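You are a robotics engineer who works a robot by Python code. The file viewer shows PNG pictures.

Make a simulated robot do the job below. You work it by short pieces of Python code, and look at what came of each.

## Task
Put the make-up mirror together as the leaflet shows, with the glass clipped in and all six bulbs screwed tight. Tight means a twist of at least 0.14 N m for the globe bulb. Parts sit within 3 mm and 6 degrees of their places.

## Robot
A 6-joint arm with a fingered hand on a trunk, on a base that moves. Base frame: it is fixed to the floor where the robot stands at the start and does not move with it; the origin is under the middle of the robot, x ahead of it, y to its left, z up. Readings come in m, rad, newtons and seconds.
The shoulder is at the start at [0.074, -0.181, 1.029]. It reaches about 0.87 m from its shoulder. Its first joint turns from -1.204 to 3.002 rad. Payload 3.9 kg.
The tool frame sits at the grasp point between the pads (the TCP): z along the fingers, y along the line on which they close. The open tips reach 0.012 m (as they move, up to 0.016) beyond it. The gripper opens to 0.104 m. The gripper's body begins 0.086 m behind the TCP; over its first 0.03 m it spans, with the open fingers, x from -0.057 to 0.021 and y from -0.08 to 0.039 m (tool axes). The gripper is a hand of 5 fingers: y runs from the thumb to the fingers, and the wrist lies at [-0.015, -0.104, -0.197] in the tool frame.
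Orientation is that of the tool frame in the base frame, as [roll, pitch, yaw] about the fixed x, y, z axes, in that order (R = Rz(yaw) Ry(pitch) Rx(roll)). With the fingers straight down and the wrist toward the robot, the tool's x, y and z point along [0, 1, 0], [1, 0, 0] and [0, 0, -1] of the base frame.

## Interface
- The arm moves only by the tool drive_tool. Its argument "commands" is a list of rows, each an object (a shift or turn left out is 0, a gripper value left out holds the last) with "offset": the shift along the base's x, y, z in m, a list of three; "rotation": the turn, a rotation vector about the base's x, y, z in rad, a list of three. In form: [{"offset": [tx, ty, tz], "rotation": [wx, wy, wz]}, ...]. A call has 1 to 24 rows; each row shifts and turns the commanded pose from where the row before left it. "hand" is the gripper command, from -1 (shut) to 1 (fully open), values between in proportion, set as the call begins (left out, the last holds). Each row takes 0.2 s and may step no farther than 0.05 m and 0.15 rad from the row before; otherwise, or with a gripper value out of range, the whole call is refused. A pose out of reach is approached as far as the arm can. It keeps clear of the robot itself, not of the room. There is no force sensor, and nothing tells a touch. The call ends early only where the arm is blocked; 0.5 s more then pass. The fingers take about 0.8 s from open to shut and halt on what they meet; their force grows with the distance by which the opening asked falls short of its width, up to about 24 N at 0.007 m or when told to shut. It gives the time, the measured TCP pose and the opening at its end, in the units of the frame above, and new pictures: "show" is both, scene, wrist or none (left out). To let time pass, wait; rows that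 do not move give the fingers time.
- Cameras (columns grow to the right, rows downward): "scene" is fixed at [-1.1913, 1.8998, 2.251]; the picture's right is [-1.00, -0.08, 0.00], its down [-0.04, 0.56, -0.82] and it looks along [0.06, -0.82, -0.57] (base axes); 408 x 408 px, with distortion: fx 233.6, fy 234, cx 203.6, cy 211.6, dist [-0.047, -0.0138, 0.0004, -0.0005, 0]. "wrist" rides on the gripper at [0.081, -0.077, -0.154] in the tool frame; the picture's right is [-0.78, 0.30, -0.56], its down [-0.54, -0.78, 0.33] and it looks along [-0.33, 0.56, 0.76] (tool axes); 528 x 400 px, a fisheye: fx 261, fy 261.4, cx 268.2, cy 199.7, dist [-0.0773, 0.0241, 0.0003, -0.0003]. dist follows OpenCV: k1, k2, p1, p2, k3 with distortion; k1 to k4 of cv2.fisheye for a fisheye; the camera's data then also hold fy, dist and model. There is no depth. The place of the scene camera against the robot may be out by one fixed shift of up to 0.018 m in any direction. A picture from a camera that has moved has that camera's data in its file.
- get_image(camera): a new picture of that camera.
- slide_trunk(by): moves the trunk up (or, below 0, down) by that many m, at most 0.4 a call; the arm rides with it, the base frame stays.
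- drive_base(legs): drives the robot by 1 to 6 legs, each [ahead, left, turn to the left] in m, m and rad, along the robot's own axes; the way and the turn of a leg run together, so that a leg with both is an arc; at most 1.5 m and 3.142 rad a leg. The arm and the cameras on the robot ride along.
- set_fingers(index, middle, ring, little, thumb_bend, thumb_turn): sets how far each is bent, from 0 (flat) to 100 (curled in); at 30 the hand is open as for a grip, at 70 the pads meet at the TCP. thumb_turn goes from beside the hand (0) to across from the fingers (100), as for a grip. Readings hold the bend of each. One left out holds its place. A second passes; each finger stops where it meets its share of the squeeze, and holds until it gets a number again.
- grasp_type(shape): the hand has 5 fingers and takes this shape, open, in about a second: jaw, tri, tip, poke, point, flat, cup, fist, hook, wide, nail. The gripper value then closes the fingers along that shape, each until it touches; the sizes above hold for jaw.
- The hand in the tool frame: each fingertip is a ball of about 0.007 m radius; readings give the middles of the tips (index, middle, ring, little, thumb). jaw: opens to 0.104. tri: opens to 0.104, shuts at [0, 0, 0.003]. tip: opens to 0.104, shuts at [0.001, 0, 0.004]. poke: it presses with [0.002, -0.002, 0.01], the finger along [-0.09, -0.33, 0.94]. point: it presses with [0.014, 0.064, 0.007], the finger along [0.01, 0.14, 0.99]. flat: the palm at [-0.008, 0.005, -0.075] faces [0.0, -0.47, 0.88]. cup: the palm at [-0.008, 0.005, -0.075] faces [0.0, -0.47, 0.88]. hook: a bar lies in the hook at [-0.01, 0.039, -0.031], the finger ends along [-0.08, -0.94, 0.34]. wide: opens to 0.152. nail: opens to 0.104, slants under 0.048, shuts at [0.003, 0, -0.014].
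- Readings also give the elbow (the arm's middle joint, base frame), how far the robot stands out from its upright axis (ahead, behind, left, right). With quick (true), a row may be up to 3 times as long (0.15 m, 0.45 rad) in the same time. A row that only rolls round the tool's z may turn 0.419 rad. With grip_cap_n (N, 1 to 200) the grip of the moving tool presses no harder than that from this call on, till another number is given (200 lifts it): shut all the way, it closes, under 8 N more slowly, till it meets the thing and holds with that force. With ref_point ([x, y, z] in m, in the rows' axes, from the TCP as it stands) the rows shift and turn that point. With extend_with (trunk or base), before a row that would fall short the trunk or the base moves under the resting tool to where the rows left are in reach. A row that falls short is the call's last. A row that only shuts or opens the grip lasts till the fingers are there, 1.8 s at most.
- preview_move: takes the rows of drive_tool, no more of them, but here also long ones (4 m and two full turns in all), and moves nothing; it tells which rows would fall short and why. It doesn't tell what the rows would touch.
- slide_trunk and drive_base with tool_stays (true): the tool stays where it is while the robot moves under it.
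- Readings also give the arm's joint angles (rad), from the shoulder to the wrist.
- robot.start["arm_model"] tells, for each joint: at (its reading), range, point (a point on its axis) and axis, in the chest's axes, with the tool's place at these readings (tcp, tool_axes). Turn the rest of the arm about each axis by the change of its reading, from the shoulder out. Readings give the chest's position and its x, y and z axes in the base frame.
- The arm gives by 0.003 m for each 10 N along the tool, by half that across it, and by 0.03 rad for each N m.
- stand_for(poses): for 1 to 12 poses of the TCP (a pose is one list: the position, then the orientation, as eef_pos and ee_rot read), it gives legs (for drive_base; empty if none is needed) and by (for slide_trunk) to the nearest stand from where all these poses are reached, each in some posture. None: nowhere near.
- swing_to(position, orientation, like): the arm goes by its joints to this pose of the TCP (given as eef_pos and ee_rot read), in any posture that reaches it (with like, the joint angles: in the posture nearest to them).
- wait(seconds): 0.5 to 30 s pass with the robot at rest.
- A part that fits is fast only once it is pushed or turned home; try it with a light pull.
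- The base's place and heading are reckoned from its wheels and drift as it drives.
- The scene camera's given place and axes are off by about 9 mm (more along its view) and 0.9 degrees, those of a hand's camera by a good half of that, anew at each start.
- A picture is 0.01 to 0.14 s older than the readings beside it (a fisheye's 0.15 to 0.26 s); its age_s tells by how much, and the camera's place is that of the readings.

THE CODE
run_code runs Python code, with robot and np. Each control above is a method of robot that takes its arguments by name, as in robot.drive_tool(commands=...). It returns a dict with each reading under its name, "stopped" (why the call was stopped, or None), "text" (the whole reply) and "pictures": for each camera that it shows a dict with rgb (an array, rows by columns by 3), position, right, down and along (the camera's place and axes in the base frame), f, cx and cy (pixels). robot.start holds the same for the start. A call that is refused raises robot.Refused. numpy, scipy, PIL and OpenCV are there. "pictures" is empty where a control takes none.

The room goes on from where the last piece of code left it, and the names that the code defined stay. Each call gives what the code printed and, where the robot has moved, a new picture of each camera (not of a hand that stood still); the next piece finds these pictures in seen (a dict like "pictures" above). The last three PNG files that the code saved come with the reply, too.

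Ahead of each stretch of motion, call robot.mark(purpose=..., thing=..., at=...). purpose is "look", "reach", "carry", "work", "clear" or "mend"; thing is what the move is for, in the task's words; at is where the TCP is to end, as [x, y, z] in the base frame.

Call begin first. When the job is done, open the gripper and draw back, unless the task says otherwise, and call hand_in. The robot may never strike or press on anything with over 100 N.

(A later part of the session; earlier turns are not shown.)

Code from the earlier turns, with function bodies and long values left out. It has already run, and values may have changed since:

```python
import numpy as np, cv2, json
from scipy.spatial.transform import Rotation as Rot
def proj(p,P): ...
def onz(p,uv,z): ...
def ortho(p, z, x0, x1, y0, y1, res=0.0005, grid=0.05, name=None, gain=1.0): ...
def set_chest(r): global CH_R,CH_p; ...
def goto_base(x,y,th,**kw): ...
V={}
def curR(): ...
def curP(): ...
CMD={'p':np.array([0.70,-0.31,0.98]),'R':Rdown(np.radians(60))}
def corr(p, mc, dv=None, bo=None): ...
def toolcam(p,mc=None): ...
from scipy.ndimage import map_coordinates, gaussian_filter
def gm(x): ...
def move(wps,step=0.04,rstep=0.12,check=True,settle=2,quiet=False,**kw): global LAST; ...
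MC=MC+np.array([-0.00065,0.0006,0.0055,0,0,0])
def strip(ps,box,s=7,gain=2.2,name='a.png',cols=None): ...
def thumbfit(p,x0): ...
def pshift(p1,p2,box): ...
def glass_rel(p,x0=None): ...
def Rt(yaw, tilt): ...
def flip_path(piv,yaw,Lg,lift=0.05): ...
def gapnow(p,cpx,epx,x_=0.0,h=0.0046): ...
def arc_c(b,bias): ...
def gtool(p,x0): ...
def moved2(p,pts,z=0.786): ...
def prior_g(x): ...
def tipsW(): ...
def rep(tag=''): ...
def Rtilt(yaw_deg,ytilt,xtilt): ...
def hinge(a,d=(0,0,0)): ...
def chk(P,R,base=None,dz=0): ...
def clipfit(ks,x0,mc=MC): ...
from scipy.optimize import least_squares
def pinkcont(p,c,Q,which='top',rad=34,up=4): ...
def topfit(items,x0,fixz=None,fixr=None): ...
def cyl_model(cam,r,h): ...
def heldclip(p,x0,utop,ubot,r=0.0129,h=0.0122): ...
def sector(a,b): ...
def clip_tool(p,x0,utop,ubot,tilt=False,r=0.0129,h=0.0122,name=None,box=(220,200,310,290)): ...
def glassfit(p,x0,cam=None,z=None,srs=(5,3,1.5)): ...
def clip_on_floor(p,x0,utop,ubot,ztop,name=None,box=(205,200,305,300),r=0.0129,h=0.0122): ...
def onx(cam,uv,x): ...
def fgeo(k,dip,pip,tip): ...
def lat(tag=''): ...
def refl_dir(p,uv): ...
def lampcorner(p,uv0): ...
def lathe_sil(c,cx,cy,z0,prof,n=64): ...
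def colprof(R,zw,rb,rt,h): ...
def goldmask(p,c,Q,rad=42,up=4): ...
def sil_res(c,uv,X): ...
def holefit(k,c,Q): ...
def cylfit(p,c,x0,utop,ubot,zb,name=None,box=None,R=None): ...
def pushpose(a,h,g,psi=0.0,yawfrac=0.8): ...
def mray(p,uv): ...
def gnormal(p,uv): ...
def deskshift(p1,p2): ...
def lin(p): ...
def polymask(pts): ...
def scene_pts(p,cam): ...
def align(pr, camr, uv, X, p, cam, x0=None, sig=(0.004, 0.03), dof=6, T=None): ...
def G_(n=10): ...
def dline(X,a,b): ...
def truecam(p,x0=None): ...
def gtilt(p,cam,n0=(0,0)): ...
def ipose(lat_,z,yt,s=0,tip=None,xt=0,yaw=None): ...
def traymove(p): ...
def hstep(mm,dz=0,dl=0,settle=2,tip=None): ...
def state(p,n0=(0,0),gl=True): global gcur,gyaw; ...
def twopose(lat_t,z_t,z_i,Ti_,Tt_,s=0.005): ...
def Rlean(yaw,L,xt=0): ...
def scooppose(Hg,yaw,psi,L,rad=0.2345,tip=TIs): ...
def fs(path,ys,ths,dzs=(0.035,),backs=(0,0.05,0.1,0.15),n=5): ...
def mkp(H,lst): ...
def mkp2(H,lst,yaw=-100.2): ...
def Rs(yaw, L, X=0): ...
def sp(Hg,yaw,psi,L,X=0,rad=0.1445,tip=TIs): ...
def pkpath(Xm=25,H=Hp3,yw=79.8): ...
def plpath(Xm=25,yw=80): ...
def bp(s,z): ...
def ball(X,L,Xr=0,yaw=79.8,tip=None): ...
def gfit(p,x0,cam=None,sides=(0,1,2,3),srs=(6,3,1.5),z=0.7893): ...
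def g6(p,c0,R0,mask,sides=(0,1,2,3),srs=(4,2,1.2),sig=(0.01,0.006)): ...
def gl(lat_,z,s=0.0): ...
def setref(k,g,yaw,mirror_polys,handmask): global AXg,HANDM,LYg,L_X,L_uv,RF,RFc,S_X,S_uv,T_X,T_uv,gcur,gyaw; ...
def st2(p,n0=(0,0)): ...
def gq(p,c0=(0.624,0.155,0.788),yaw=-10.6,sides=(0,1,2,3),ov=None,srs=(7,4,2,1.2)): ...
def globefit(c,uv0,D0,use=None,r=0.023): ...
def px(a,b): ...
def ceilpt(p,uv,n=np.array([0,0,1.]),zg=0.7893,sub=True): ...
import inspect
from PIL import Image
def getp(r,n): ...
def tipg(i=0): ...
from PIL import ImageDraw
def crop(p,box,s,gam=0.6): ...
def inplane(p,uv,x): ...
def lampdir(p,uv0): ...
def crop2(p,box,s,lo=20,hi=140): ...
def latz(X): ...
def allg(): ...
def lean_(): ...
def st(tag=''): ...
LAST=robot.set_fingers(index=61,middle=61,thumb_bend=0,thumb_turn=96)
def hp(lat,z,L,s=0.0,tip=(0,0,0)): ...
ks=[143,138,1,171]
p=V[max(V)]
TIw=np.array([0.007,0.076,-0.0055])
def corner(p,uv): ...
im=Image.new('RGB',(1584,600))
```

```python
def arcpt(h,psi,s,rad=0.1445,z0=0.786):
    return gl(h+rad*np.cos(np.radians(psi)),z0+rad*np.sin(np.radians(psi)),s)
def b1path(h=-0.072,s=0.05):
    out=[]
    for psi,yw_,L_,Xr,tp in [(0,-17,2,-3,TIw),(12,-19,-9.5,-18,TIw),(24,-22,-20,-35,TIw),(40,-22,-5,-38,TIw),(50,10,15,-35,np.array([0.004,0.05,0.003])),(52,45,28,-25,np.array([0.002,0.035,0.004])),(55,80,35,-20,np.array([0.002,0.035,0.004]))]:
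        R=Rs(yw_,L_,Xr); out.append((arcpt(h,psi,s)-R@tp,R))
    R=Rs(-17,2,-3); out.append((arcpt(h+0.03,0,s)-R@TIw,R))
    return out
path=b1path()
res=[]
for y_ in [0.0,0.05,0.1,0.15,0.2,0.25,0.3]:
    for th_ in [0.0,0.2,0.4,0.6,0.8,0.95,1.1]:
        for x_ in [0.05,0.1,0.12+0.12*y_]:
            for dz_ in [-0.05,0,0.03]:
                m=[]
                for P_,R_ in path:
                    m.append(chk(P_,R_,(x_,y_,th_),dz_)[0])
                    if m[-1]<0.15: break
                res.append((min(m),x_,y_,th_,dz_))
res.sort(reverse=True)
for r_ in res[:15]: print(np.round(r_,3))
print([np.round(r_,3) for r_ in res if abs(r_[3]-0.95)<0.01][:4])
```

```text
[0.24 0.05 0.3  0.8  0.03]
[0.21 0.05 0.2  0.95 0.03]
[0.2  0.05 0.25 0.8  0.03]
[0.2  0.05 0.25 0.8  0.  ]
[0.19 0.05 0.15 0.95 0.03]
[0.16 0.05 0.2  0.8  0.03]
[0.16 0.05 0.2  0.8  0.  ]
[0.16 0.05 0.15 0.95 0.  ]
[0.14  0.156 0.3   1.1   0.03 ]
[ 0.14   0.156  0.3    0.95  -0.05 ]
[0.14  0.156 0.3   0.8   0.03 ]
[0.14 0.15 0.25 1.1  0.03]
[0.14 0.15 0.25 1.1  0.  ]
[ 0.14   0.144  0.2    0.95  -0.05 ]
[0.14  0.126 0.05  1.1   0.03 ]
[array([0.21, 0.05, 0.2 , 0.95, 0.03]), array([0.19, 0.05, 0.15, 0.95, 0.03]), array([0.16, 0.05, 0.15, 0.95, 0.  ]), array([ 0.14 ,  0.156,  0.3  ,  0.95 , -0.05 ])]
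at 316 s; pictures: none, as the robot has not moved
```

```python
print([ (j['range']) for j in robot.start['arm_model']['joints']] if 'joints' in robot.start['arm_model'] else robot.start['arm_model'])
for base_ in [(0.05,0.2,0.95),(0.02,0.2,0.8),(0.05,0.3,0.8),(0.02,0.25,0.7)]:
    print(base_)
    for P_,R_ in path:
        print('   ',chk(P_,R_,base_,0.03))
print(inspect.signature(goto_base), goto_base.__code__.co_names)
```

```text
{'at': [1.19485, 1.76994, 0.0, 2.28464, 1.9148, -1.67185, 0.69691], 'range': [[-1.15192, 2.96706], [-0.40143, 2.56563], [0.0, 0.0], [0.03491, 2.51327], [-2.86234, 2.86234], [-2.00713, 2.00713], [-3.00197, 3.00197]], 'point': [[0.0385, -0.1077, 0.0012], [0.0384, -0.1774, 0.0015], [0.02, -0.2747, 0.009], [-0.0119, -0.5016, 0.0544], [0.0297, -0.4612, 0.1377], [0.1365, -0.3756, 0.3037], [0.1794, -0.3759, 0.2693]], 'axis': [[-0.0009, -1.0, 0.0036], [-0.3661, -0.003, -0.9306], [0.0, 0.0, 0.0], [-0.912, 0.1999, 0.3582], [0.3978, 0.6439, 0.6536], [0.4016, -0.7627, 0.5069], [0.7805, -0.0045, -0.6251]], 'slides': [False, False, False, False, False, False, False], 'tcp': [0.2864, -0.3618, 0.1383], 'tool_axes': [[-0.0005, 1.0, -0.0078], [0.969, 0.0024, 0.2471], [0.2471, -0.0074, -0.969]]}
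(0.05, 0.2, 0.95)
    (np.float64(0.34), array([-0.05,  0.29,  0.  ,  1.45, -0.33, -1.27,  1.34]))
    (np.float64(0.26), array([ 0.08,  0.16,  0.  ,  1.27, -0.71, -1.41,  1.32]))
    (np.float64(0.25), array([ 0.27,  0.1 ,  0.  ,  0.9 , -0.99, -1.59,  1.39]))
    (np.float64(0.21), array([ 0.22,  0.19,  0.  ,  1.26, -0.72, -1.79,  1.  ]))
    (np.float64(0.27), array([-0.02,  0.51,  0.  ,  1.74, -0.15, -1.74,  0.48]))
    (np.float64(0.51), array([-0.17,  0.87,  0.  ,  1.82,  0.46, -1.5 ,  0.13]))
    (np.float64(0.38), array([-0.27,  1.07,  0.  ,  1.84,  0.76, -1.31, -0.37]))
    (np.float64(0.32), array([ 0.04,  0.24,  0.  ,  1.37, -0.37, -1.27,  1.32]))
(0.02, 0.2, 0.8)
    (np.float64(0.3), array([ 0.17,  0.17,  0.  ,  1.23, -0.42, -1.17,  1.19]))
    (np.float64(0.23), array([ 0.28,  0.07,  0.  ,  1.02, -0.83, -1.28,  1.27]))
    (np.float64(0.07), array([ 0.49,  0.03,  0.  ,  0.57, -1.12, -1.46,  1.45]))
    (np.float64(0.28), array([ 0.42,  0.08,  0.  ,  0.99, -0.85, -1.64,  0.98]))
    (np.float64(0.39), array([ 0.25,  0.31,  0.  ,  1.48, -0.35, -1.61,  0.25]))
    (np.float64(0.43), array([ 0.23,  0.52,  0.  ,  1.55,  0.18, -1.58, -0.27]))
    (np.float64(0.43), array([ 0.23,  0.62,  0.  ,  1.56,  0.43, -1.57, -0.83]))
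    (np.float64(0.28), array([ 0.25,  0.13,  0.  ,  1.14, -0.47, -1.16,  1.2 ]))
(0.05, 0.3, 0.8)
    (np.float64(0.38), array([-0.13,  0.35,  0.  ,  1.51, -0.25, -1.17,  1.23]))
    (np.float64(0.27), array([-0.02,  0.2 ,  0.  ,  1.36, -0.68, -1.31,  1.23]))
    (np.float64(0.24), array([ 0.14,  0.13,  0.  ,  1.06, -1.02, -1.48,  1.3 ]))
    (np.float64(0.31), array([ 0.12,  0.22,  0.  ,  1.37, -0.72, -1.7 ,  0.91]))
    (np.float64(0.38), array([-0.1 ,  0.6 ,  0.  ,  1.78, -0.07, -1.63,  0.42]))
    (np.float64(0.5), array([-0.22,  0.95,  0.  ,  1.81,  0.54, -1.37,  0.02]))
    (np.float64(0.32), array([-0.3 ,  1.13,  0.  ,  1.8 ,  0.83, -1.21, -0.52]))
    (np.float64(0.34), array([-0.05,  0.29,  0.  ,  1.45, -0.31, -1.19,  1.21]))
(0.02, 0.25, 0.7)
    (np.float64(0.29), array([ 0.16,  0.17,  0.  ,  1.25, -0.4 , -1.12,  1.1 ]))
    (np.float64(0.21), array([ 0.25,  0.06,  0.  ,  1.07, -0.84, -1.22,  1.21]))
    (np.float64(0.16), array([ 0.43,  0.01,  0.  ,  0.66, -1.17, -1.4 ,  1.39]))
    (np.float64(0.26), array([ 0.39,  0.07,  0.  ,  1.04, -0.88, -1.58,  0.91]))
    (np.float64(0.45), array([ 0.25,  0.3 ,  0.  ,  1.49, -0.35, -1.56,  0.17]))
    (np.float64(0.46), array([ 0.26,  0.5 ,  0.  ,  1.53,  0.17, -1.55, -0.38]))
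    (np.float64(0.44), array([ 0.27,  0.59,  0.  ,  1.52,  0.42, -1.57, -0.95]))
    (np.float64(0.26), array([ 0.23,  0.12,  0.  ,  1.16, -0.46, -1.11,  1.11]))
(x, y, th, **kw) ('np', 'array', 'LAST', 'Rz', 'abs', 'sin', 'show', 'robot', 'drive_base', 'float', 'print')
at 316 s; pictures: none, as the robot has not moved
```

```python
print('mid caps',np.round(inplane(V[163],(304,198),-0.001)*1000,1),np.round(inplane(V[163],(293.3,231),0.0)*1000,1))
Pq=np.array([0.635,0.285,0.845])
robot.mark(purpose='mend',thing='glass',at=[float(v) for v in Pq])
move([(CMD['p']+np.array([0,0,0.02]),CMD['R'],0.012),(Pq,Rs(45,3,0))],step=0.03,rstep=0.14,settle=0,quiet=True)
r=goto_base(0.05,0.2,0.95,tool_stays=True)
print(LAST['stopped'],LAST['robot x, y, heading'],curP())
```

```text
mid caps [ -1.   29.6 -34.3] [  0.    2.9 -34.6]
t 322.1 stopped None pos [0.6313 0.2823 0.8464] rot [-3.092 -0.004  2.354] gap 0.0874 q [-0.15  0.65  0.    1.8   0.45 -1.04  0.35] bend [37.0, 38.0, 95.0, 96.0, 36.0, 98.0]
base [0.0512, 0.2002, 0.948] [0.482, 0.323, 0.284, 0.487]
None [0.0512, 0.2002, 0.948] [0.6313 0.2823 0.8464]
at 322 s; pictures: scene, wrist
```

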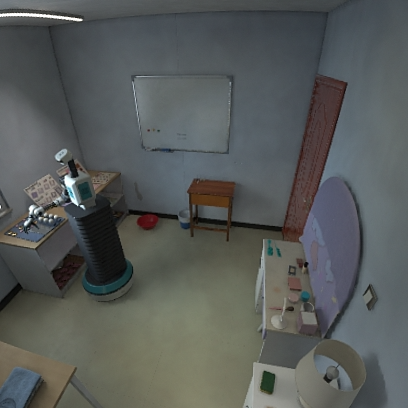

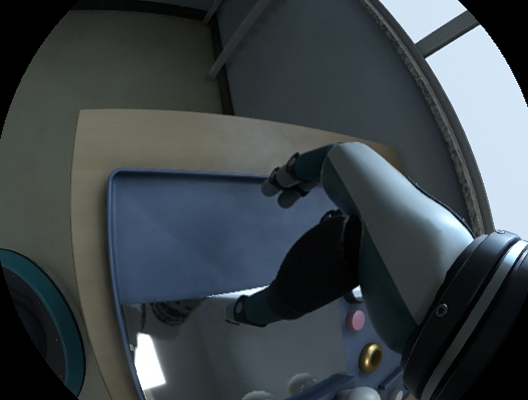

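```python
CMD['p']=curP().copy(); CMD['R']=curR().copy(); Bv=np.array(LAST['robot x, y, heading']); set_chest(LAST)
print(LAST['trunk travel left (down, up)'])
R=Rs(-18,6.5,-3); Pq=gl(0.115,0.822,-0.03)
robot.mark(purpose='reach',thing='glass',at=[float(v) for v in gl(0.11,0.795,-0.03)])
print(chk(Pq,R))
move([(Pq,R)],step=0.03,rstep=0.14,settle=0,quiet=True,hand=1.0)
LAST=robot.set_fingers(index=12,middle=95); st(); print(LAST['fingertips'])
p=G_()
o=ortho(corr(p,MC),0.7875,0.48,0.80,0.05,0.41,res=0.0004,grid=0.02,name='o.png')
```

```text
[-0.419, 0.038]
(np.float64(0.38), array([ 0.07,  0.29,  0.  ,  1.59, -0.23, -1.53,  1.23]))
 t 326.1 th/idx/mid [124.1 -86.2 827.2] [115.   37.1 814.2] [104.4 -17.8 826.6] lean 6.44 6.5 err [ 2.   0.7 -0.6] bend [25.0, 71.0, 95.0, 96.0, 35.0, 98.0] tool y [-58.8  65.2  11.2]
[[0.0079, 0.0652, -0.0006], [-0.0105, 0.0112, -0.0059], [-0.0254, -0.0069, -0.0559], [-0.0371, -0.0081, -0.0616], [0.0001, -0.0588, 0.0008]]
at 326 s; pictures: scene, wrist, o.png
```

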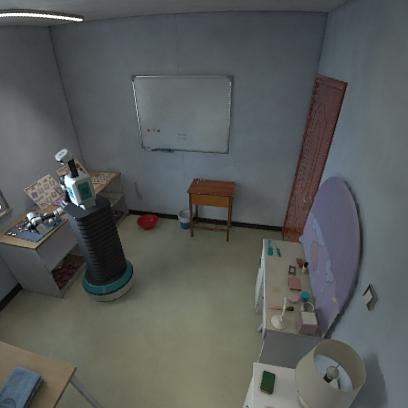

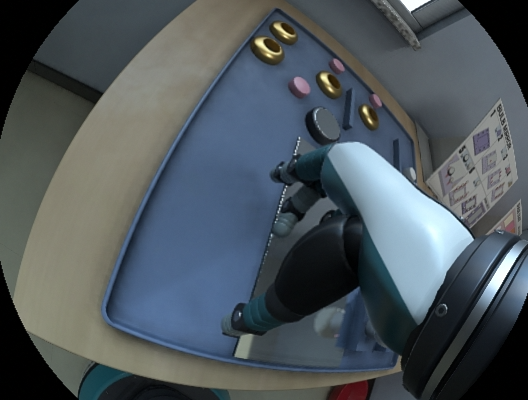

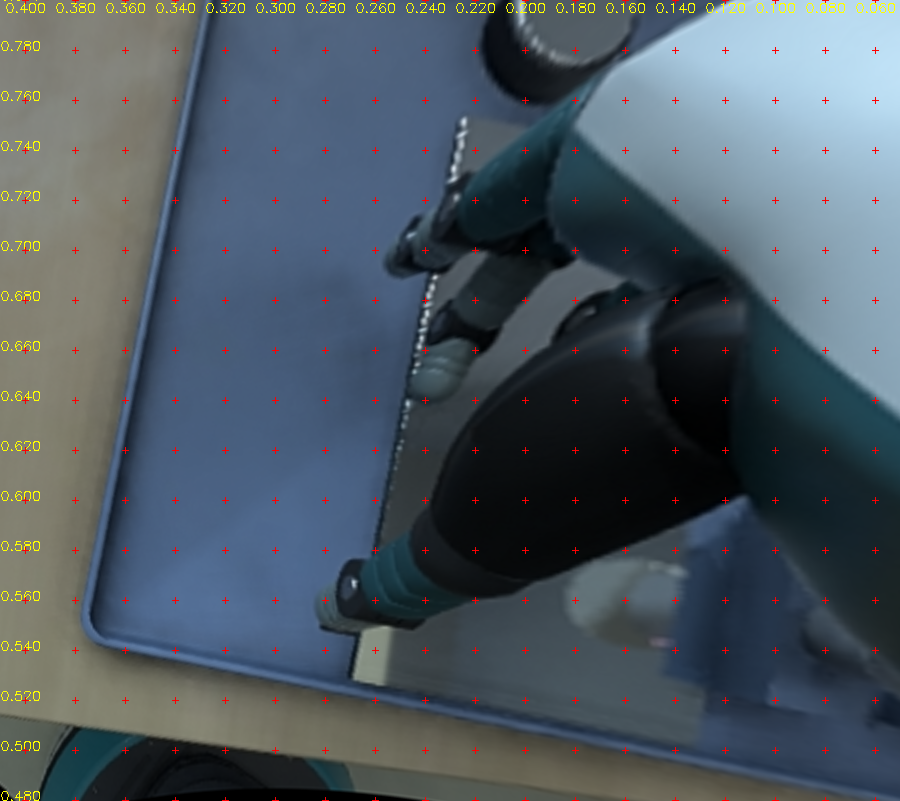

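```python
crop(p,(215,230,295,375),9,gam=0.6).save('w.png')
c=corr(p,MC)
for uv in [(235,357.5),(300,138)]:
    for z in (0.7852,0.7893):
        print(uv,z,latz(onz(c,np.array(uv)-0.5,z)))
move([(gl(0.112,0.818,-0.028),R)],step=0.004,settle=3,quiet=True); st(); print(LAST['fingertips'])
p2=G_()
```

```text
(235, 357.5) 0.7852 [  90. -117.]
(235, 357.5) 0.7893 [  92.5 -116.1]
(300, 138) 0.7852 [ 85.9 114.5]
(300, 138) 0.7893 [ 88.5 110.4]
 t 327.7 th/idx/mid [121.4 -85.2 822.7] [111.8  52.5 815.9] [107.2 -38.8 862.7] lean 6.44 6.5 err [ 1.   1.2 -1.1] bend [14.0, 92.0, 95.0, 96.0, 35.0, 97.0] tool y [-58.8  78.8 -15.7]
[[0.0089, 0.0788, -0.0084], [-0.0102, -0.0157, -0.0438], [-0.0254, -0.0069, -0.0559], [-0.0371, -0.0081, -0.0616], [0.0001, -0.0588, 0.0008]]
at 328 s; pictures: scene, wrist, w.png
```

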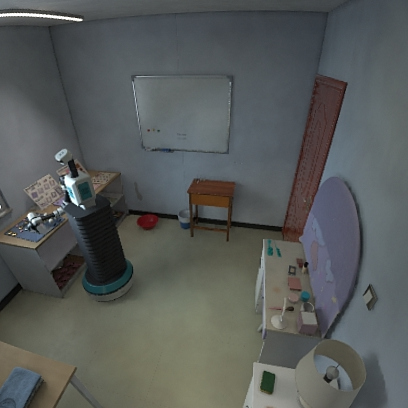

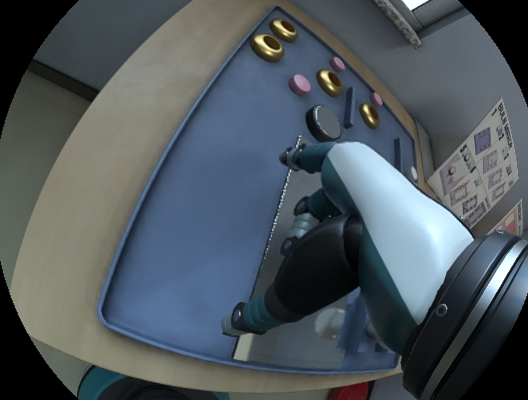

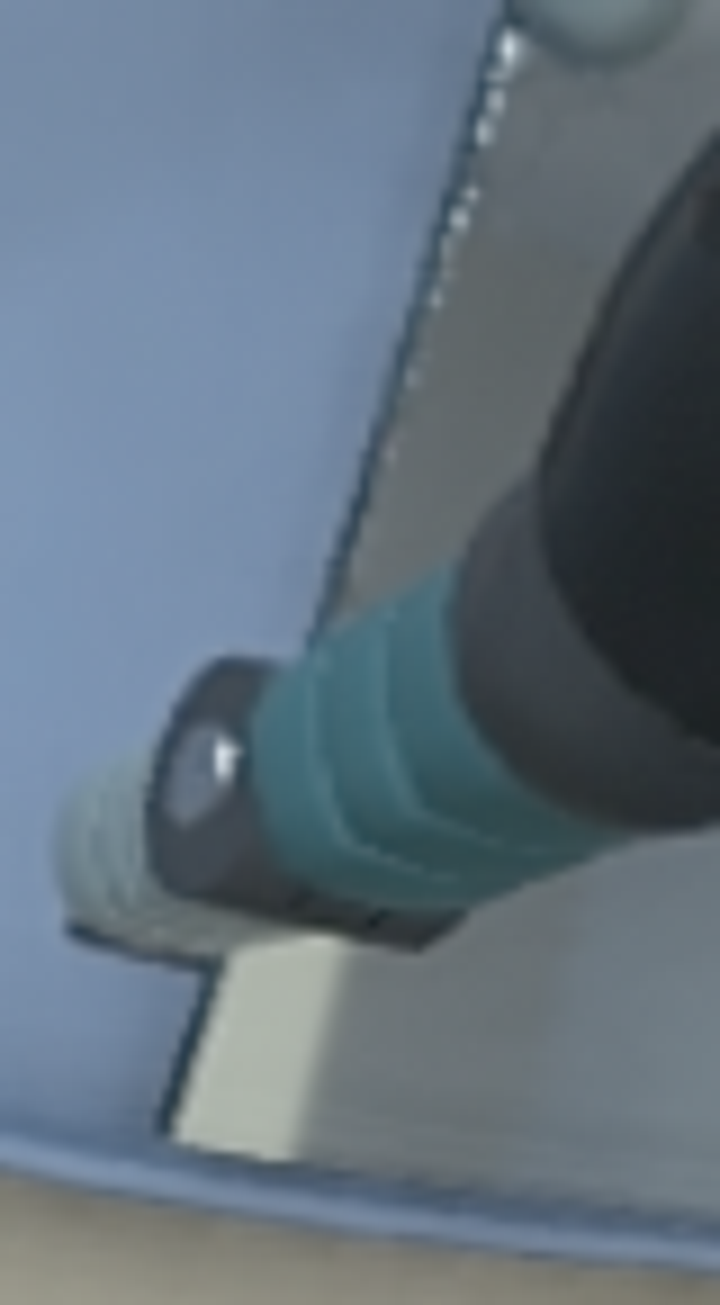

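```python
TI_=np.array([0.0085,0.0795,-0.0087]); TT_=np.array([0.0,-0.0588,0.0012])
def twotip(Xi,Xt,Xr,Fi=0,Ft=0,ti=None,tt=None):
    # hand pose with index ball at Xi, thumb on the line toward Xt, rolled by Xr; Fi,Ft: downward presses
    ti=TI_ if ti is None else ti; tt=TT_ if tt is None else tt
    def res(v):
        R=Rs(v[0],v[1],Xr); d=R@(ti-tt); e=Xi-Xt
        return (d/np.linalg.norm(d)-e/np.linalg.norm(e))
    v=least_squares(res,[-15,0]).x
    R=Rs(v[0],v[1],Xr); P=Xi-R@ti
    up=np.array([0,0,1.]); tq=np.cross(R@ti,up*Fi)+np.cross(R@tt,up*Ft)
    Rc=Rot.from_rotvec(-tq*0.025).as_matrix()@R
    return (P-up*(Fi+Ft)*0.0003,Rc)
OFF=np.array([0.0015,0.001,-0.0008])   # free-state measured minus commanded
def tw(Xi,Xt,Xr,Fi=0,Ft=0):
    P,R=twotip(Xi,Xt,Xr,Fi,Ft); return (P-OFF,R)
a=tw(gl(0.0985,0.797,0.050),gl(0.1135,0.802,-0.087),-3)
b=tw(gl(0.0985,0.7890,0.050),gl(0.1135,0.7940,-0.087),-3,3,0)
robot.mark(purpose='reach',thing='glass',at=[float(v) for v in b[0]])
move([a+(0.012,),b+(0.004,)],settle=1,quiet=True); st('down')
c_=tw(gl(0.0680,0.7890,0.050),gl(0.0850,0.7940,-0.087),-3,3,0)
robot.mark(purpose='work',thing='glass',at=[float(v) for v in c_[0]])
move([c_],step=0.005,settle=2,quiet=True); st('pushed'); print(LAST['fingertips'])
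p=G_()
o=ortho(corr(p,MC),0.7865,0.48,0.80,0.05,0.41,res=0.0004,grid=0.02,name='o.png')
crop(p,(255,115,345,205),9,gam=0.6).save('w.png')
```

```text
down t 329.4 th/idx/mid [113.9 -89.4 794. ] [ 98.1  56.1 792.5] [ 97.4 -38.7 839. ] lean 6.38 6.33 err [ 0.1  1.3 -0.7] bend [8.0, 95.0, 95.0, 96.0, 35.0, 97.0] tool y [-58.8  86.5 -11.3]
pushed t 331.6 th/idx/mid [ 83.5 -86.5 792.4] [ 69.3  57.2 789.9] [ 66.1 -36.1 837.4] lean 6.27 6.33 err [ 2.4 -0.8 -2.2] bend [9.0, 95.0, 95.0, 96.0, 35.0, 97.0] tool y [-58.8  84.5 -11.3]
[[0.012, 0.0845, -0.013], [-0.0102, -0.0113, -0.0492], [-0.0254, -0.0069, -0.0559], [-0.0371, -0.0081, -0.0616], [0.0001, -0.0588, 0.0008]]
at 332 s; pictures: scene, wrist, o.png, w.png
```

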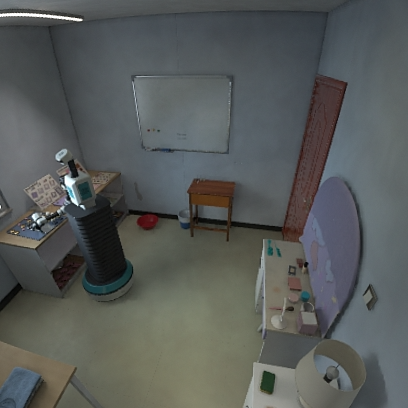

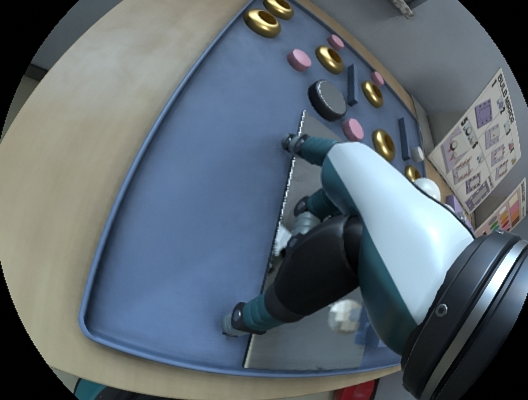

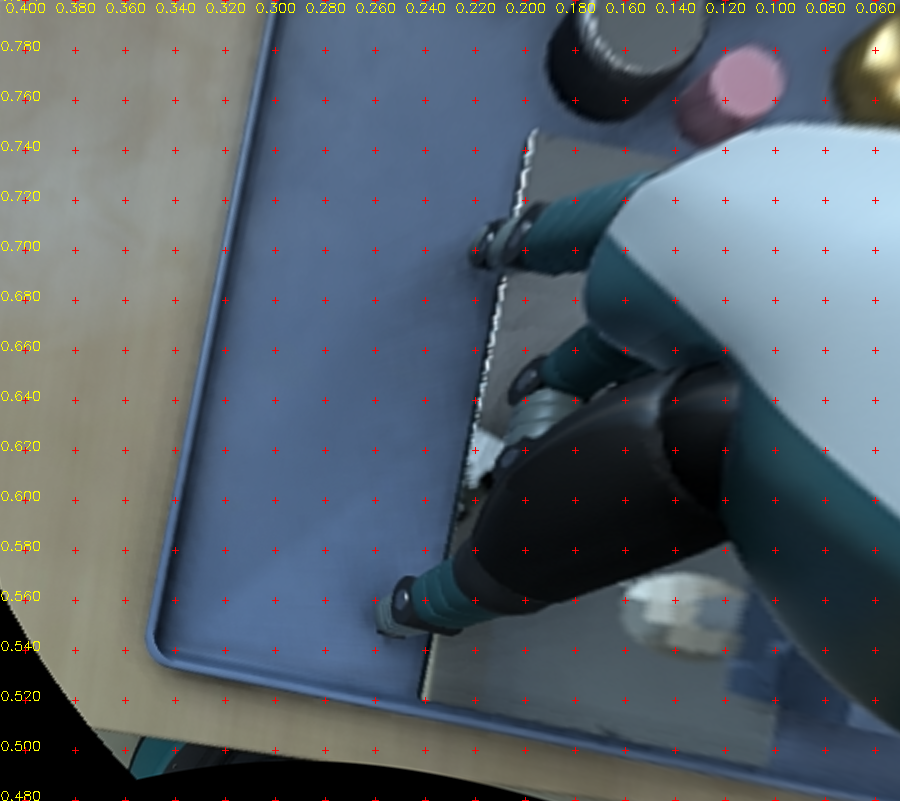

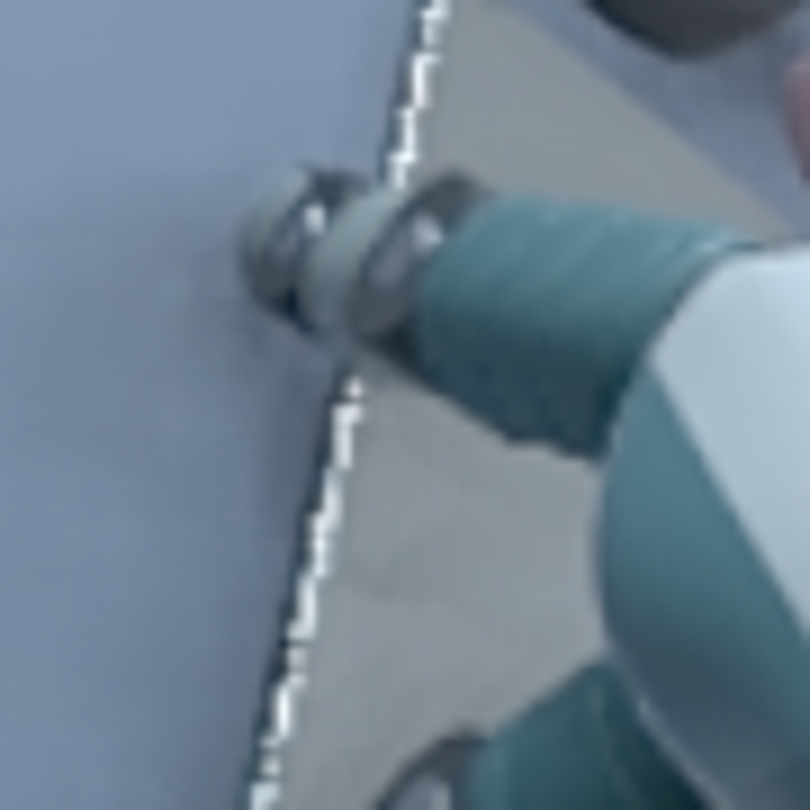

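```python
TI_=np.array([0.009,0.085,-0.0122]); OFF=np.array([0.0015,0.0005,-0.0012])
print('now', np.round(latz(CMD['p']+OFF+CMD['R']@TI_),1), np.round(latz(CMD['p']+OFF+CMD['R']@TT_),1))
b=tw(gl(0.0660,0.7865,0.057),gl(0.0835,0.7920,-0.0865),-3,20,8)
move([b],step=0.004,rstep=0.03,settle=1,quiet=True); st('pressed'); print(LAST['fingertips'][0],LAST['fingertips'][4])
p=G_()
crop(p,(255,115,345,205),9,gam=0.6).save('w.png')
```

```text
now [67.1 56. ] [ 84.6 -87.6]
pressed t 332.9 th/idx/mid [ 84.6 -85.4 790.7] [ 68.5  57.7 787.2] [ 66.7 -35.  835.4] lean 6.5 9.1 err [2.8 1.1 6.3] bend [11.0, 95.0, 95.0, 96.0, 34.0, 97.0] tool y [-58.8  84.2 -11.3]
[0.011, 0.0842, -0.0125] [0.0001, -0.0588, 0.0008]
at 333 s; pictures: scene, wrist, w.png
```

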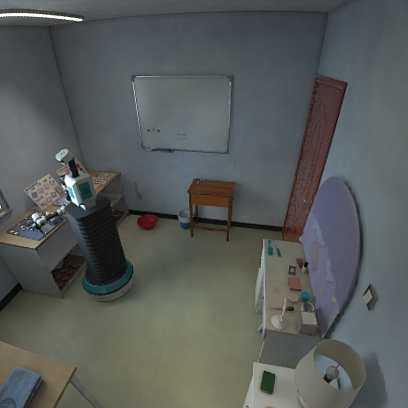

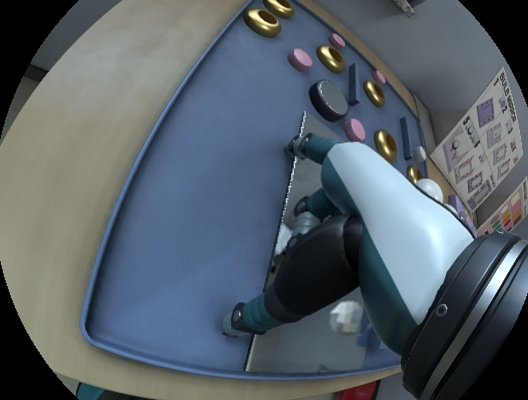

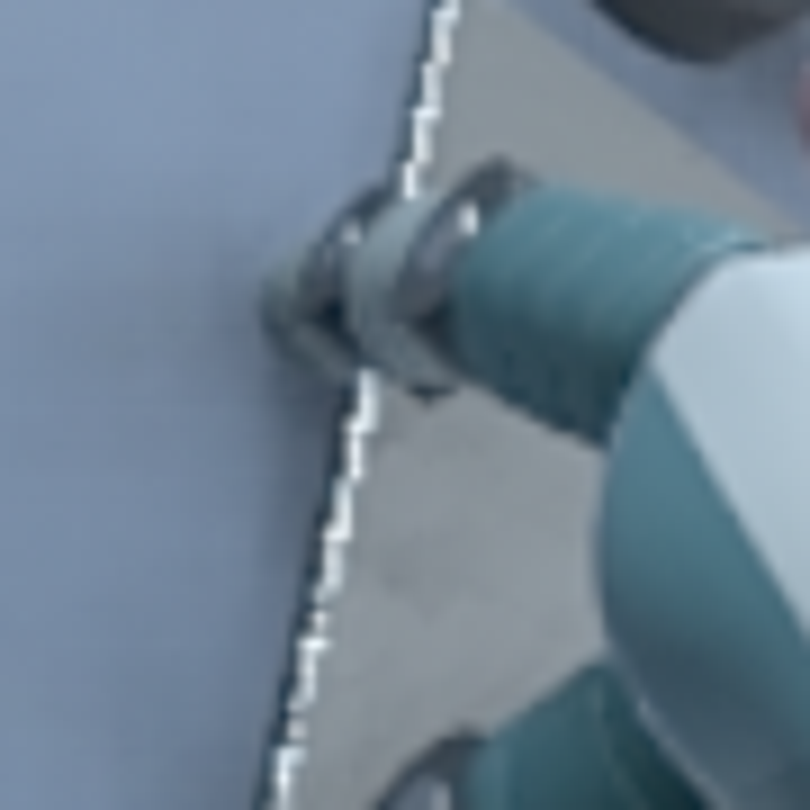

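```python
Xt=gl(0.0845,0.7910,-0.0860)
w1=tw(gl(0.0595,0.7865,0.057),Xt,-3,20,12)
w2=tw(gl(0.0585,0.7890,0.057),Xt,-4,2,20)
w3=tw(gl(0.0575,0.8020,0.057),Xt,-14,-1,20)
robot.mark(purpose='work',thing='glass',at=[float(v) for v in w3[0]])
move([w1+(0.002,),w2+(0.002,),w3+(0.003,)],rstep=0.04,settle=1,quiet=True); st('lift'); print(LAST['fingertips'][0],LAST['fingertips'][4])
p=G_()
crop(p,(200,70,400,390),4,gam=0.7).save('w.png')
```

```text
lift t 335.7 th/idx/mid [ 86.2 -85.9 789.5] [ 59.9  55.3 801.7] [ 75.8 -38.2 841.8] lean -0.92 -1.84 err [2.8 2.1 4. ] bend [13.0, 95.0, 95.0, 96.0, 34.0, 97.0] tool y [-60.9  82.4 -11.3]
[0.0092, 0.0824, -0.0111] [-0.0005, -0.0609, 0.0015]
at 336 s; pictures: scene, wrist, w.png
```

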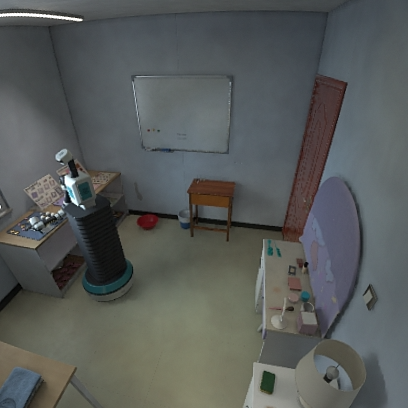

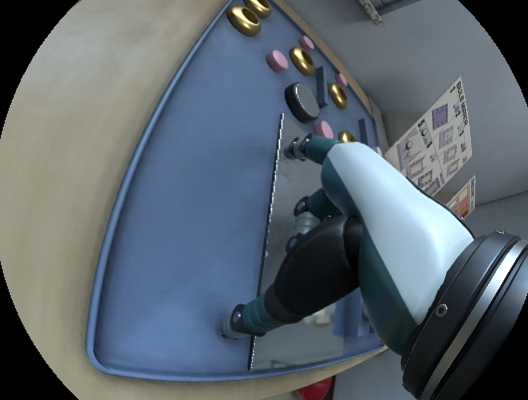

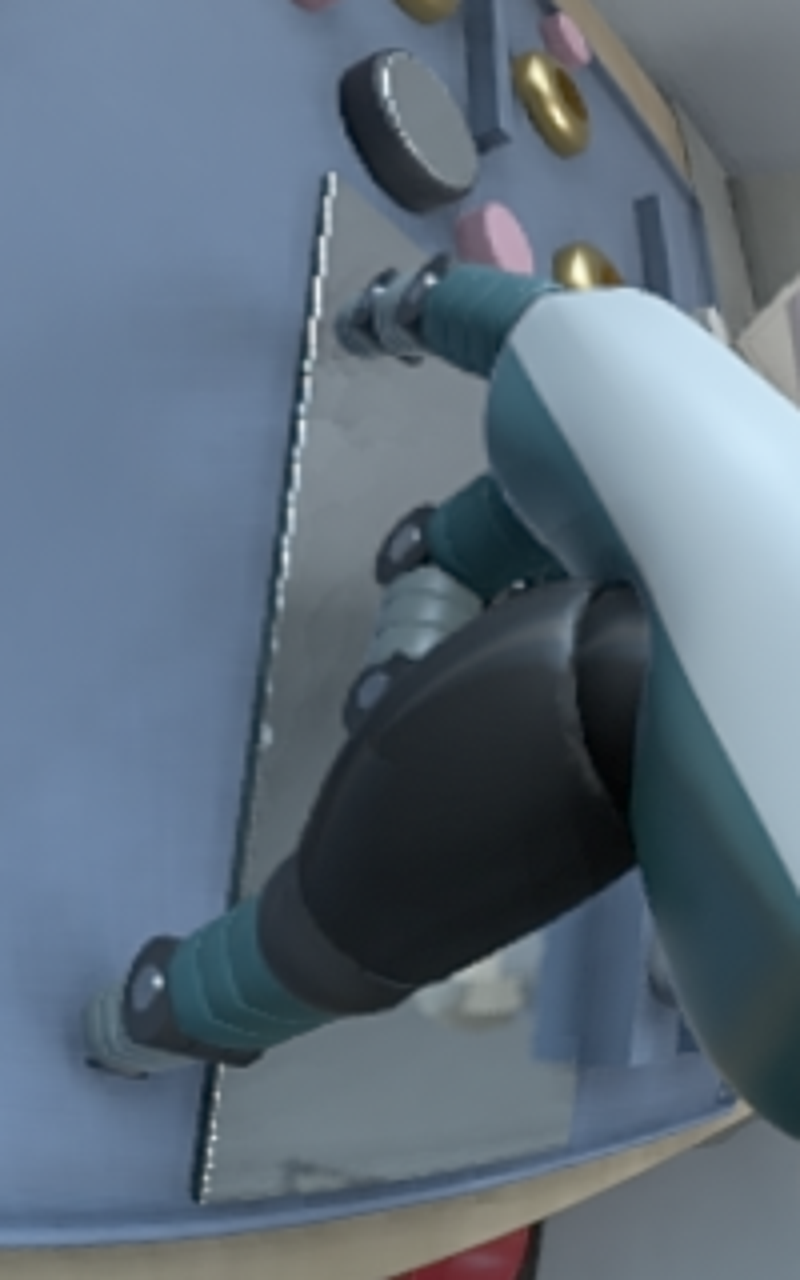

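```python
def edgeline(p,uv0,uv1,n=14,w=5):
    # darkest line (the glass's side face) across the edge, as pixel points
    g=p['rgb'].mean(2); uv0=np.array(uv0,float); uv1=np.array(uv1,float)
    d=(uv1-uv0)/np.linalg.norm(uv1-uv0); nn=np.array([-d[1],d[0]])
    out=[]
    for t in np.linspace(0,1,n):
        c_=uv0+(uv1-uv0)*t; ss=np.arange(-w,w+.01,0.25)
        pr=np.mean([map_coordinates(g,[(c_+d*e_)[1]+nn[1]*ss,(c_+d*e_)[0]+nn[0]*ss],order=1) for e_ in (-2,-1,0,1,2)],0)
        out.append(c_+nn*ss[np.argmin(pr)])
    return np.array(out)
for k,a_,b_ in [(176,(268,236),(299,140)),(177,(271,240),(303,114)),(178,(272,240),(304,114)),(179,(265,240),(281,117))]:
    c=corr(V[k],MC); e=edgeline(V[k],a_,b_)
    W_=np.array([latz(onz(c,u,0.7855)) for u in e])
    tp=latz(V[k]['tcp']+V[k]['R']@np.array(V[k]['tips'])[0])
    print(k,'tip',tp,' edge',[tuple(x) for x in W_[[0,2,4,6,8,11,13]].tolist()])
```

```text
176 tip [111.8  52.5]  edge [(91.4, -5.5), (91.5, 8.8), (90.8, 23.8), (90.6, 39.6), (90.4, 56.5), (81.4, 87.2), (89.5, 105.3)]
177 tip [69.3 57.2]  edge [(63.2, -21.9), (63.1, -6.3), (63.1, 10.1), (62.7, 27.8), (62.8, 47.0), (55.5, 83.0), (61.5, 106.7)]
178 tip [68.5 57.7]  edge [(62.0, -18.3), (61.8, -2.7), (61.9, 13.7), (61.2, 31.4), (61.7, 50.4), (60.7, 83.7), (60.1, 109.9)]
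179 tip [59.9 55.3]  edge [(59.9, -16.9), (59.7, -1.4), (59.4, 14.9), (59.4, 32.3), (59.0, 51.2), (58.4, 83.7), (58.3, 108.9)]
at 336 s; pictures: none, as the robot has not moved
```

```python
TI_=np.array([0.009,0.0825,-0.0111]); TT_=np.array([0.0,-0.060,0.0012])
def fpx(p):
    return p
Xt=gl(0.0845,0.7905,-0.0860)
w0=tw(gl(0.0680,0.7970,0.056),Xt,-6,0,15)
w1=tw(gl(0.0665,0.7885,0.056),Xt,-2,5,15)
w2=tw(gl(0.0590,0.7875,0.056),Xt,-2,10,20)
w3=tw(gl(0.0480,0.7860,0.056),Xt,-2,24,24)
robot.mark(purpose='mend',thing='glass',at=[float(v) for v in w3[0]])
move([w0+(0.006,),w1+(0.004,),w2+(0.003,),w3+(0.003,)],rstep=0.06,settle=1,quiet=True); st('loaded'); print(LAST['fingertips'][0],LAST['fingertips'][4])
p=G_()
def edg(p,a_=(273,240),b_=(304,116)):
    c=corr(p,MC); e=edgeline(p,a_,b_,w=8)
    W_=np.array([latz(onz(c,u,0.7855)) for u in e]); print(' edge',[tuple(x) for x in W_[[0,3,6,8,12,13]].tolist()])
edg(p)
im=Image.new('RGB',(1620,810)); im.paste(crop(V[178],(255,115,345,205),9,gam=0.6),(0,0)); im.paste(crop(p,(255,115,345,205),9,gam=0.6),(810,0)); im.save('w.png')
```

```text
loaded t 338.4 th/idx/mid [ 84.1 -83.  788. ] [ 61.1  61.2 787.3] [ 64.  -33.  833.3] lean 5.65 7.37 err [ 4.1  6.2 11.5] bend [10.0, 95.0, 95.0, 96.0, 34.0, 99.0] tool y [-60.2  84.3 -11.3]
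[0.0132, 0.0843, -0.0129] [-0.0033, -0.0602, 0.001]
 edge [(57.6, -16.9), (57.4, 6.1), (57.4, 31.0), (57.1, 49.2), (56.7, 91.9), (36.0, 111.7)]
at 338 s; pictures: scene, wrist, w.png
```

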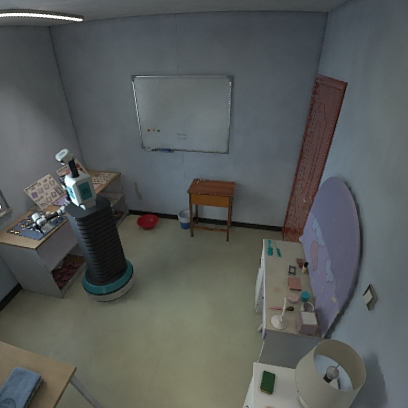

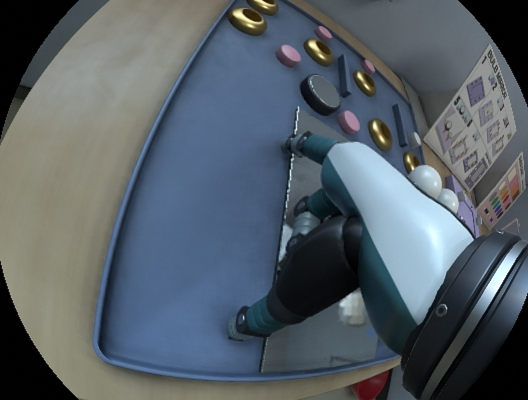

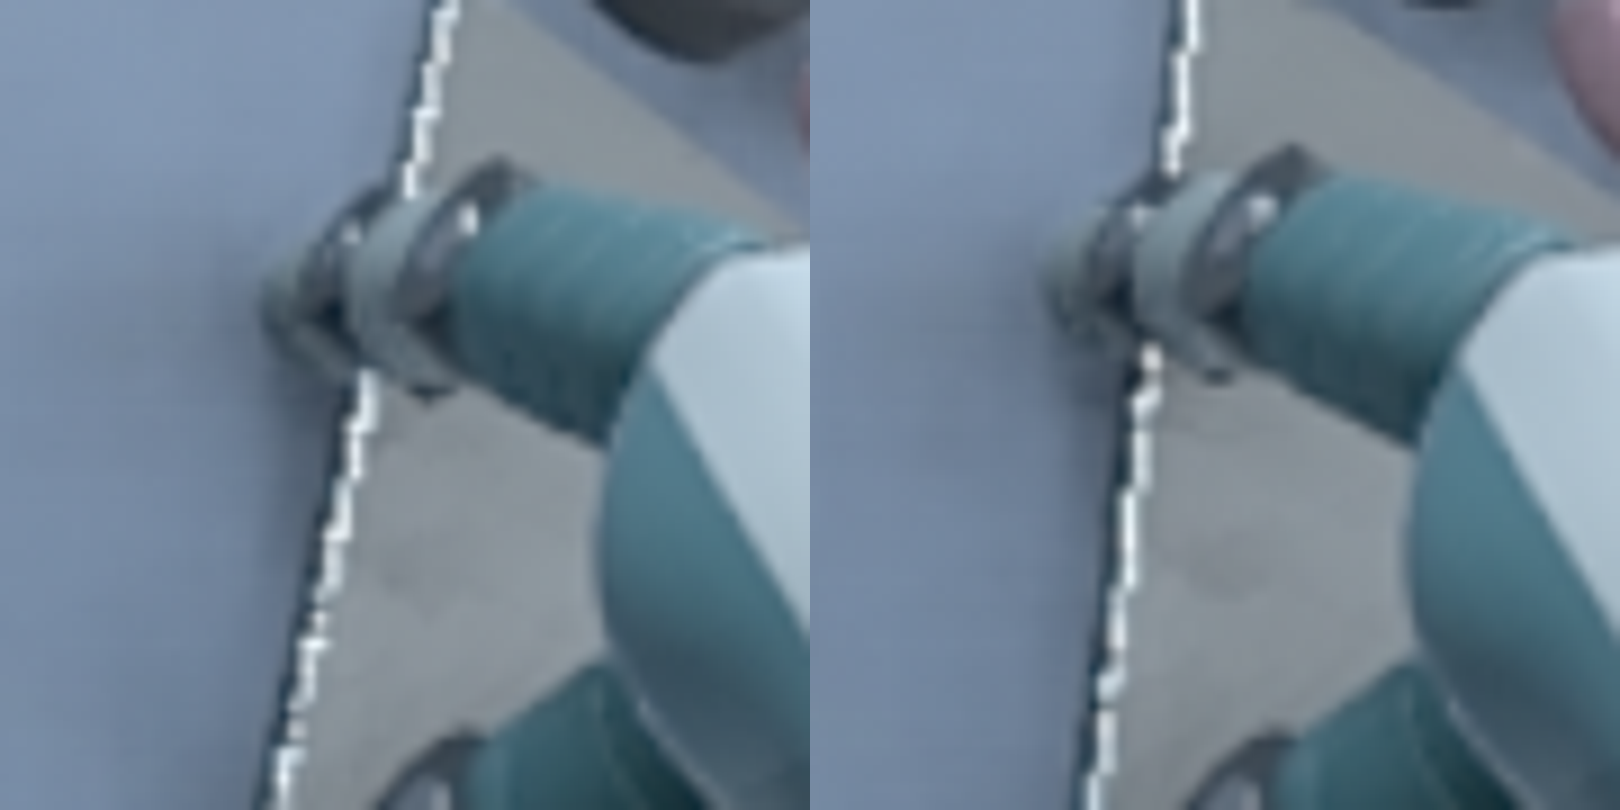

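```python
print('yaw err',np.round(Rot.from_matrix(curR()@CMD['R'].T).as_rotvec()*1000,1))
Xt=gl(0.0845,0.7885,-0.0850)
w2=tw(gl(0.0480,0.7880,0.057),Xt,-3,4,26)
w3=tw(gl(0.0480,0.7935,0.057),Xt,-7,-1,26)
robot.mark(purpose='work',thing='glass',at=[float(v) for v in w3[0]])
move([w2+(0.002,),w3+(0.002,)],rstep=0.03,settle=1,quiet=True); st('lift'); print(LAST['fingertips'][0],LAST['fingertips'][4])
print('yaw err',np.round(Rot.from_matrix(curR()@CMD['R'].T).as_rotvec()*1000,1))
pp=p; p=G_(); edg(p)
im=Image.new('RGB',(1600,1280)); im.paste(crop(pp,(200,70,400,390),4,gam=0.7),(0,0)); im.paste(crop(p,(200,70,400,390),4,gam=0.7),(800,0)); im.save('w.png')
```

```text
yaw err [  3.5 -35.6  42.1]
lift t 340.4 th/idx/mid [ 83.2 -85.1 788.1] [ 47.1  57.8 794.2] [ 63.9 -34.8 836.6] lean 1.34 0.15 err [2.5 0.5 5.4] bend [12.0, 95.0, 95.0, 96.0, 34.0, 98.0] tool y [-64.   82.9 -11.3]
[0.0074, 0.0829, -0.0108] [-0.0016, -0.064, -0.0001]
yaw err [12.4 17.   7.9]
 edge [(55.1, -15.5), (54.3, 8.1), (42.4, 35.9), (47.6, 54.2), (18.9, 110.3), (17.2, 125.5)]
at 340 s; pictures: scene, wrist, w.png
```

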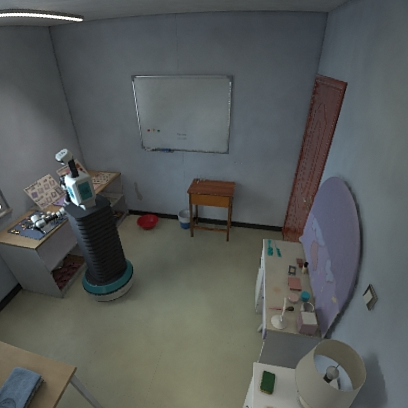

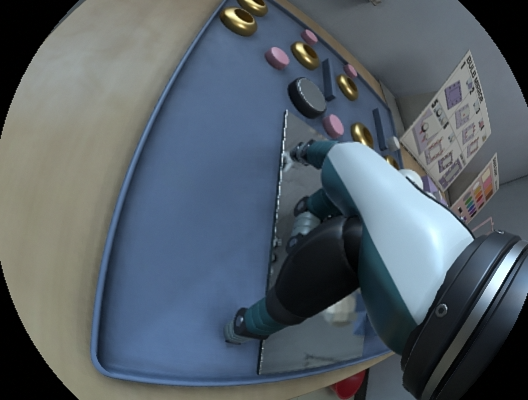

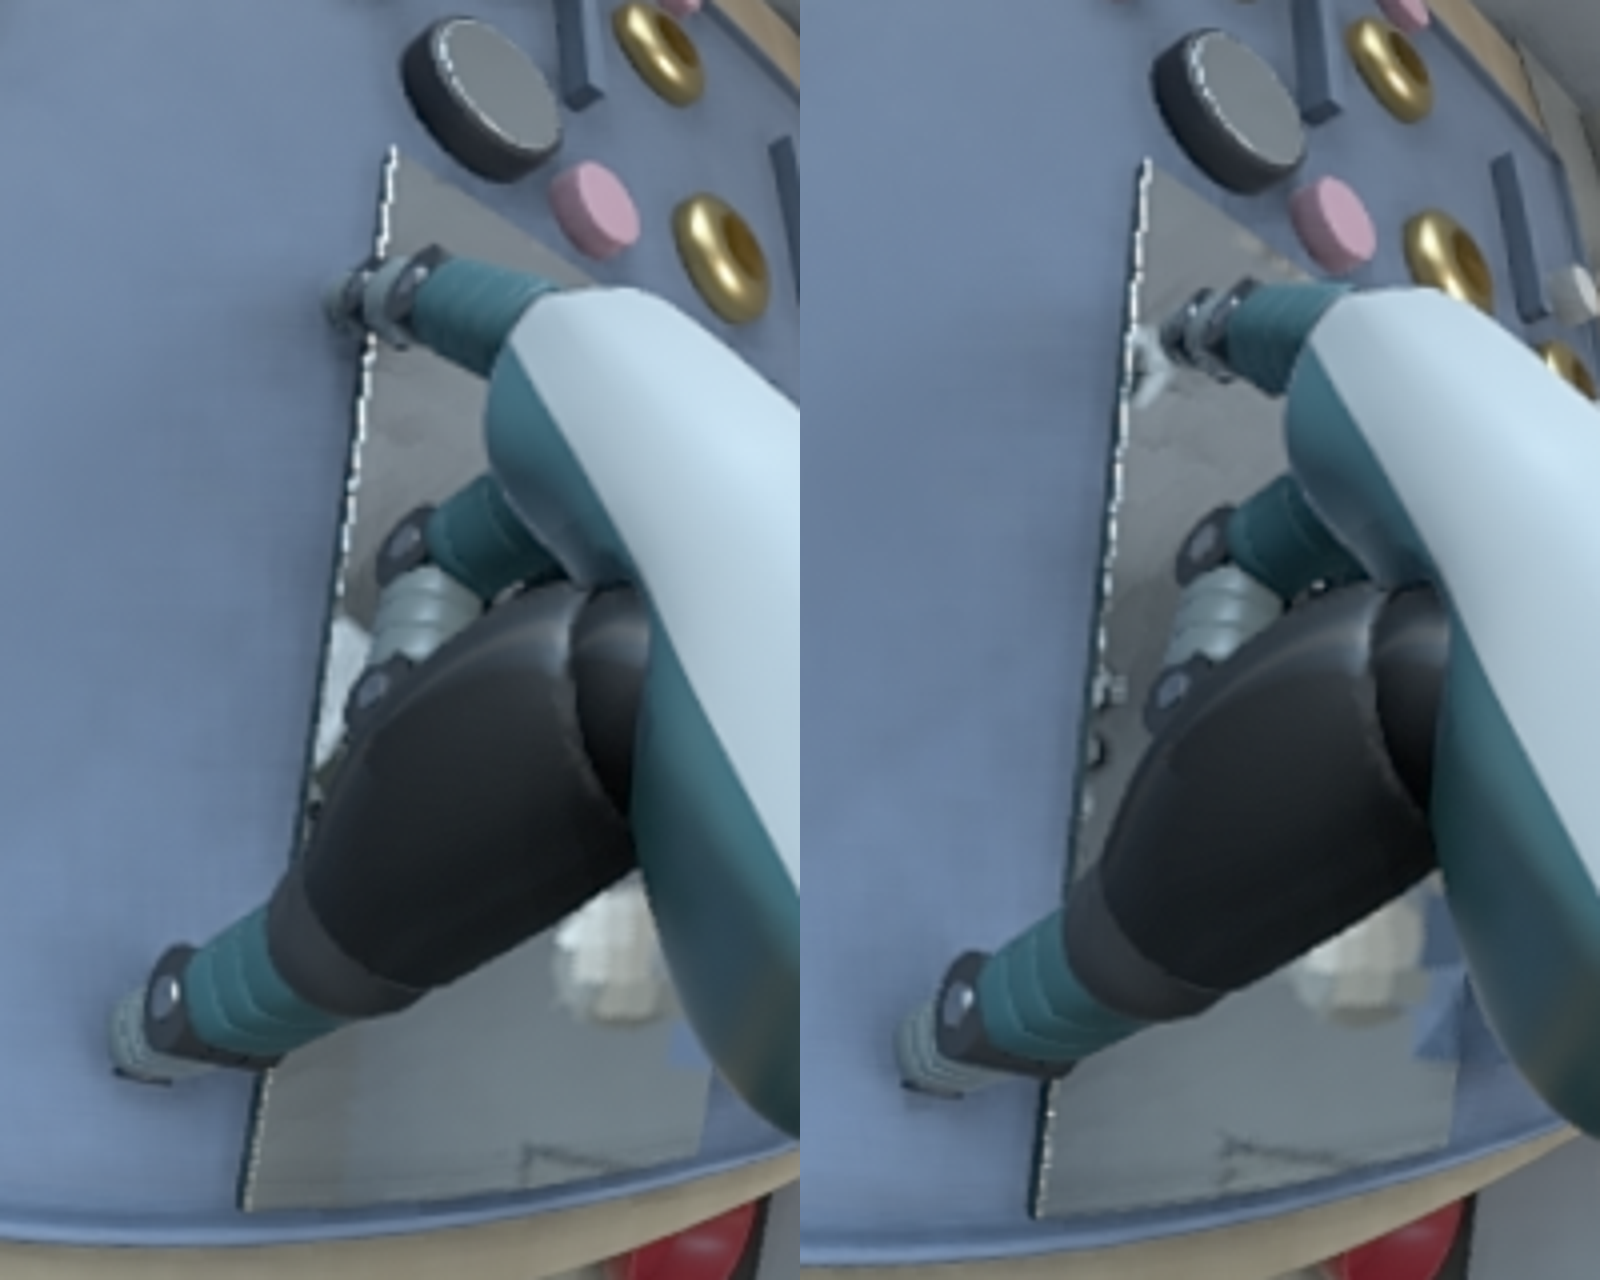

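```python
edg(p,(273,240),(286,113))
def quickpath(e,s=0.057):
    out=[]
    for dz_,X_,ce,Ft_,tl in [(0.009,-12,-0.001,22,0.001),(0.017,-24,-0.0015,20,0.002),(0.023,-35,-0.002,18,0.003),(0.027,-45,-0.003,16,0.004)]:
        psi=np.arcsin(dz_/0.144); el=e-0.138*(1-np.cos(psi))
        out.append(tw(gl(el+ce,0.7865+dz_,s),gl(0.080+tl,0.7888,-0.085),X_,-1,Ft_))
    return out
qp=quickpath(0.0535)
for P_,R_ in qp: print(np.round(P_,4),chk(P_,R_), 'cam',np.round(P_+R_@np.array([0.081,-0.077,-0.154]),3))
```

```text
edge [(54.9, -15.6), (54.4, 7.7), (53.4, 33.1), (52.7, 51.9), (51.4, 96.1), (50.9, 109.2)]
[0.6107 0.2252 0.7835] (np.float64(0.33), array([ 0.05,  0.24,  0.  ,  1.42, -0.44, -1.53,  1.34])) cam [0.59  0.36  0.917]
[0.6111 0.2245 0.7886] (np.float64(0.31), array([ 0.19,  0.18,  0.  ,  1.21, -0.61, -1.63,  1.28])) cam [0.599 0.385 0.89 ]
[0.6115 0.224  0.7929] (np.float64(0.3), array([ 0.33,  0.15,  0.  ,  0.95, -0.73, -1.7 ,  1.27])) cam [0.611 0.401 0.861]
[0.6118 0.2236 0.7963] (np.float64(0.12), array([ 0.49,  0.13,  0.  ,  0.62, -0.81, -1.74,  1.3 ])) cam [0.623 0.41  0.834]
at 340 s; pictures: none, as the robot has not moved
```

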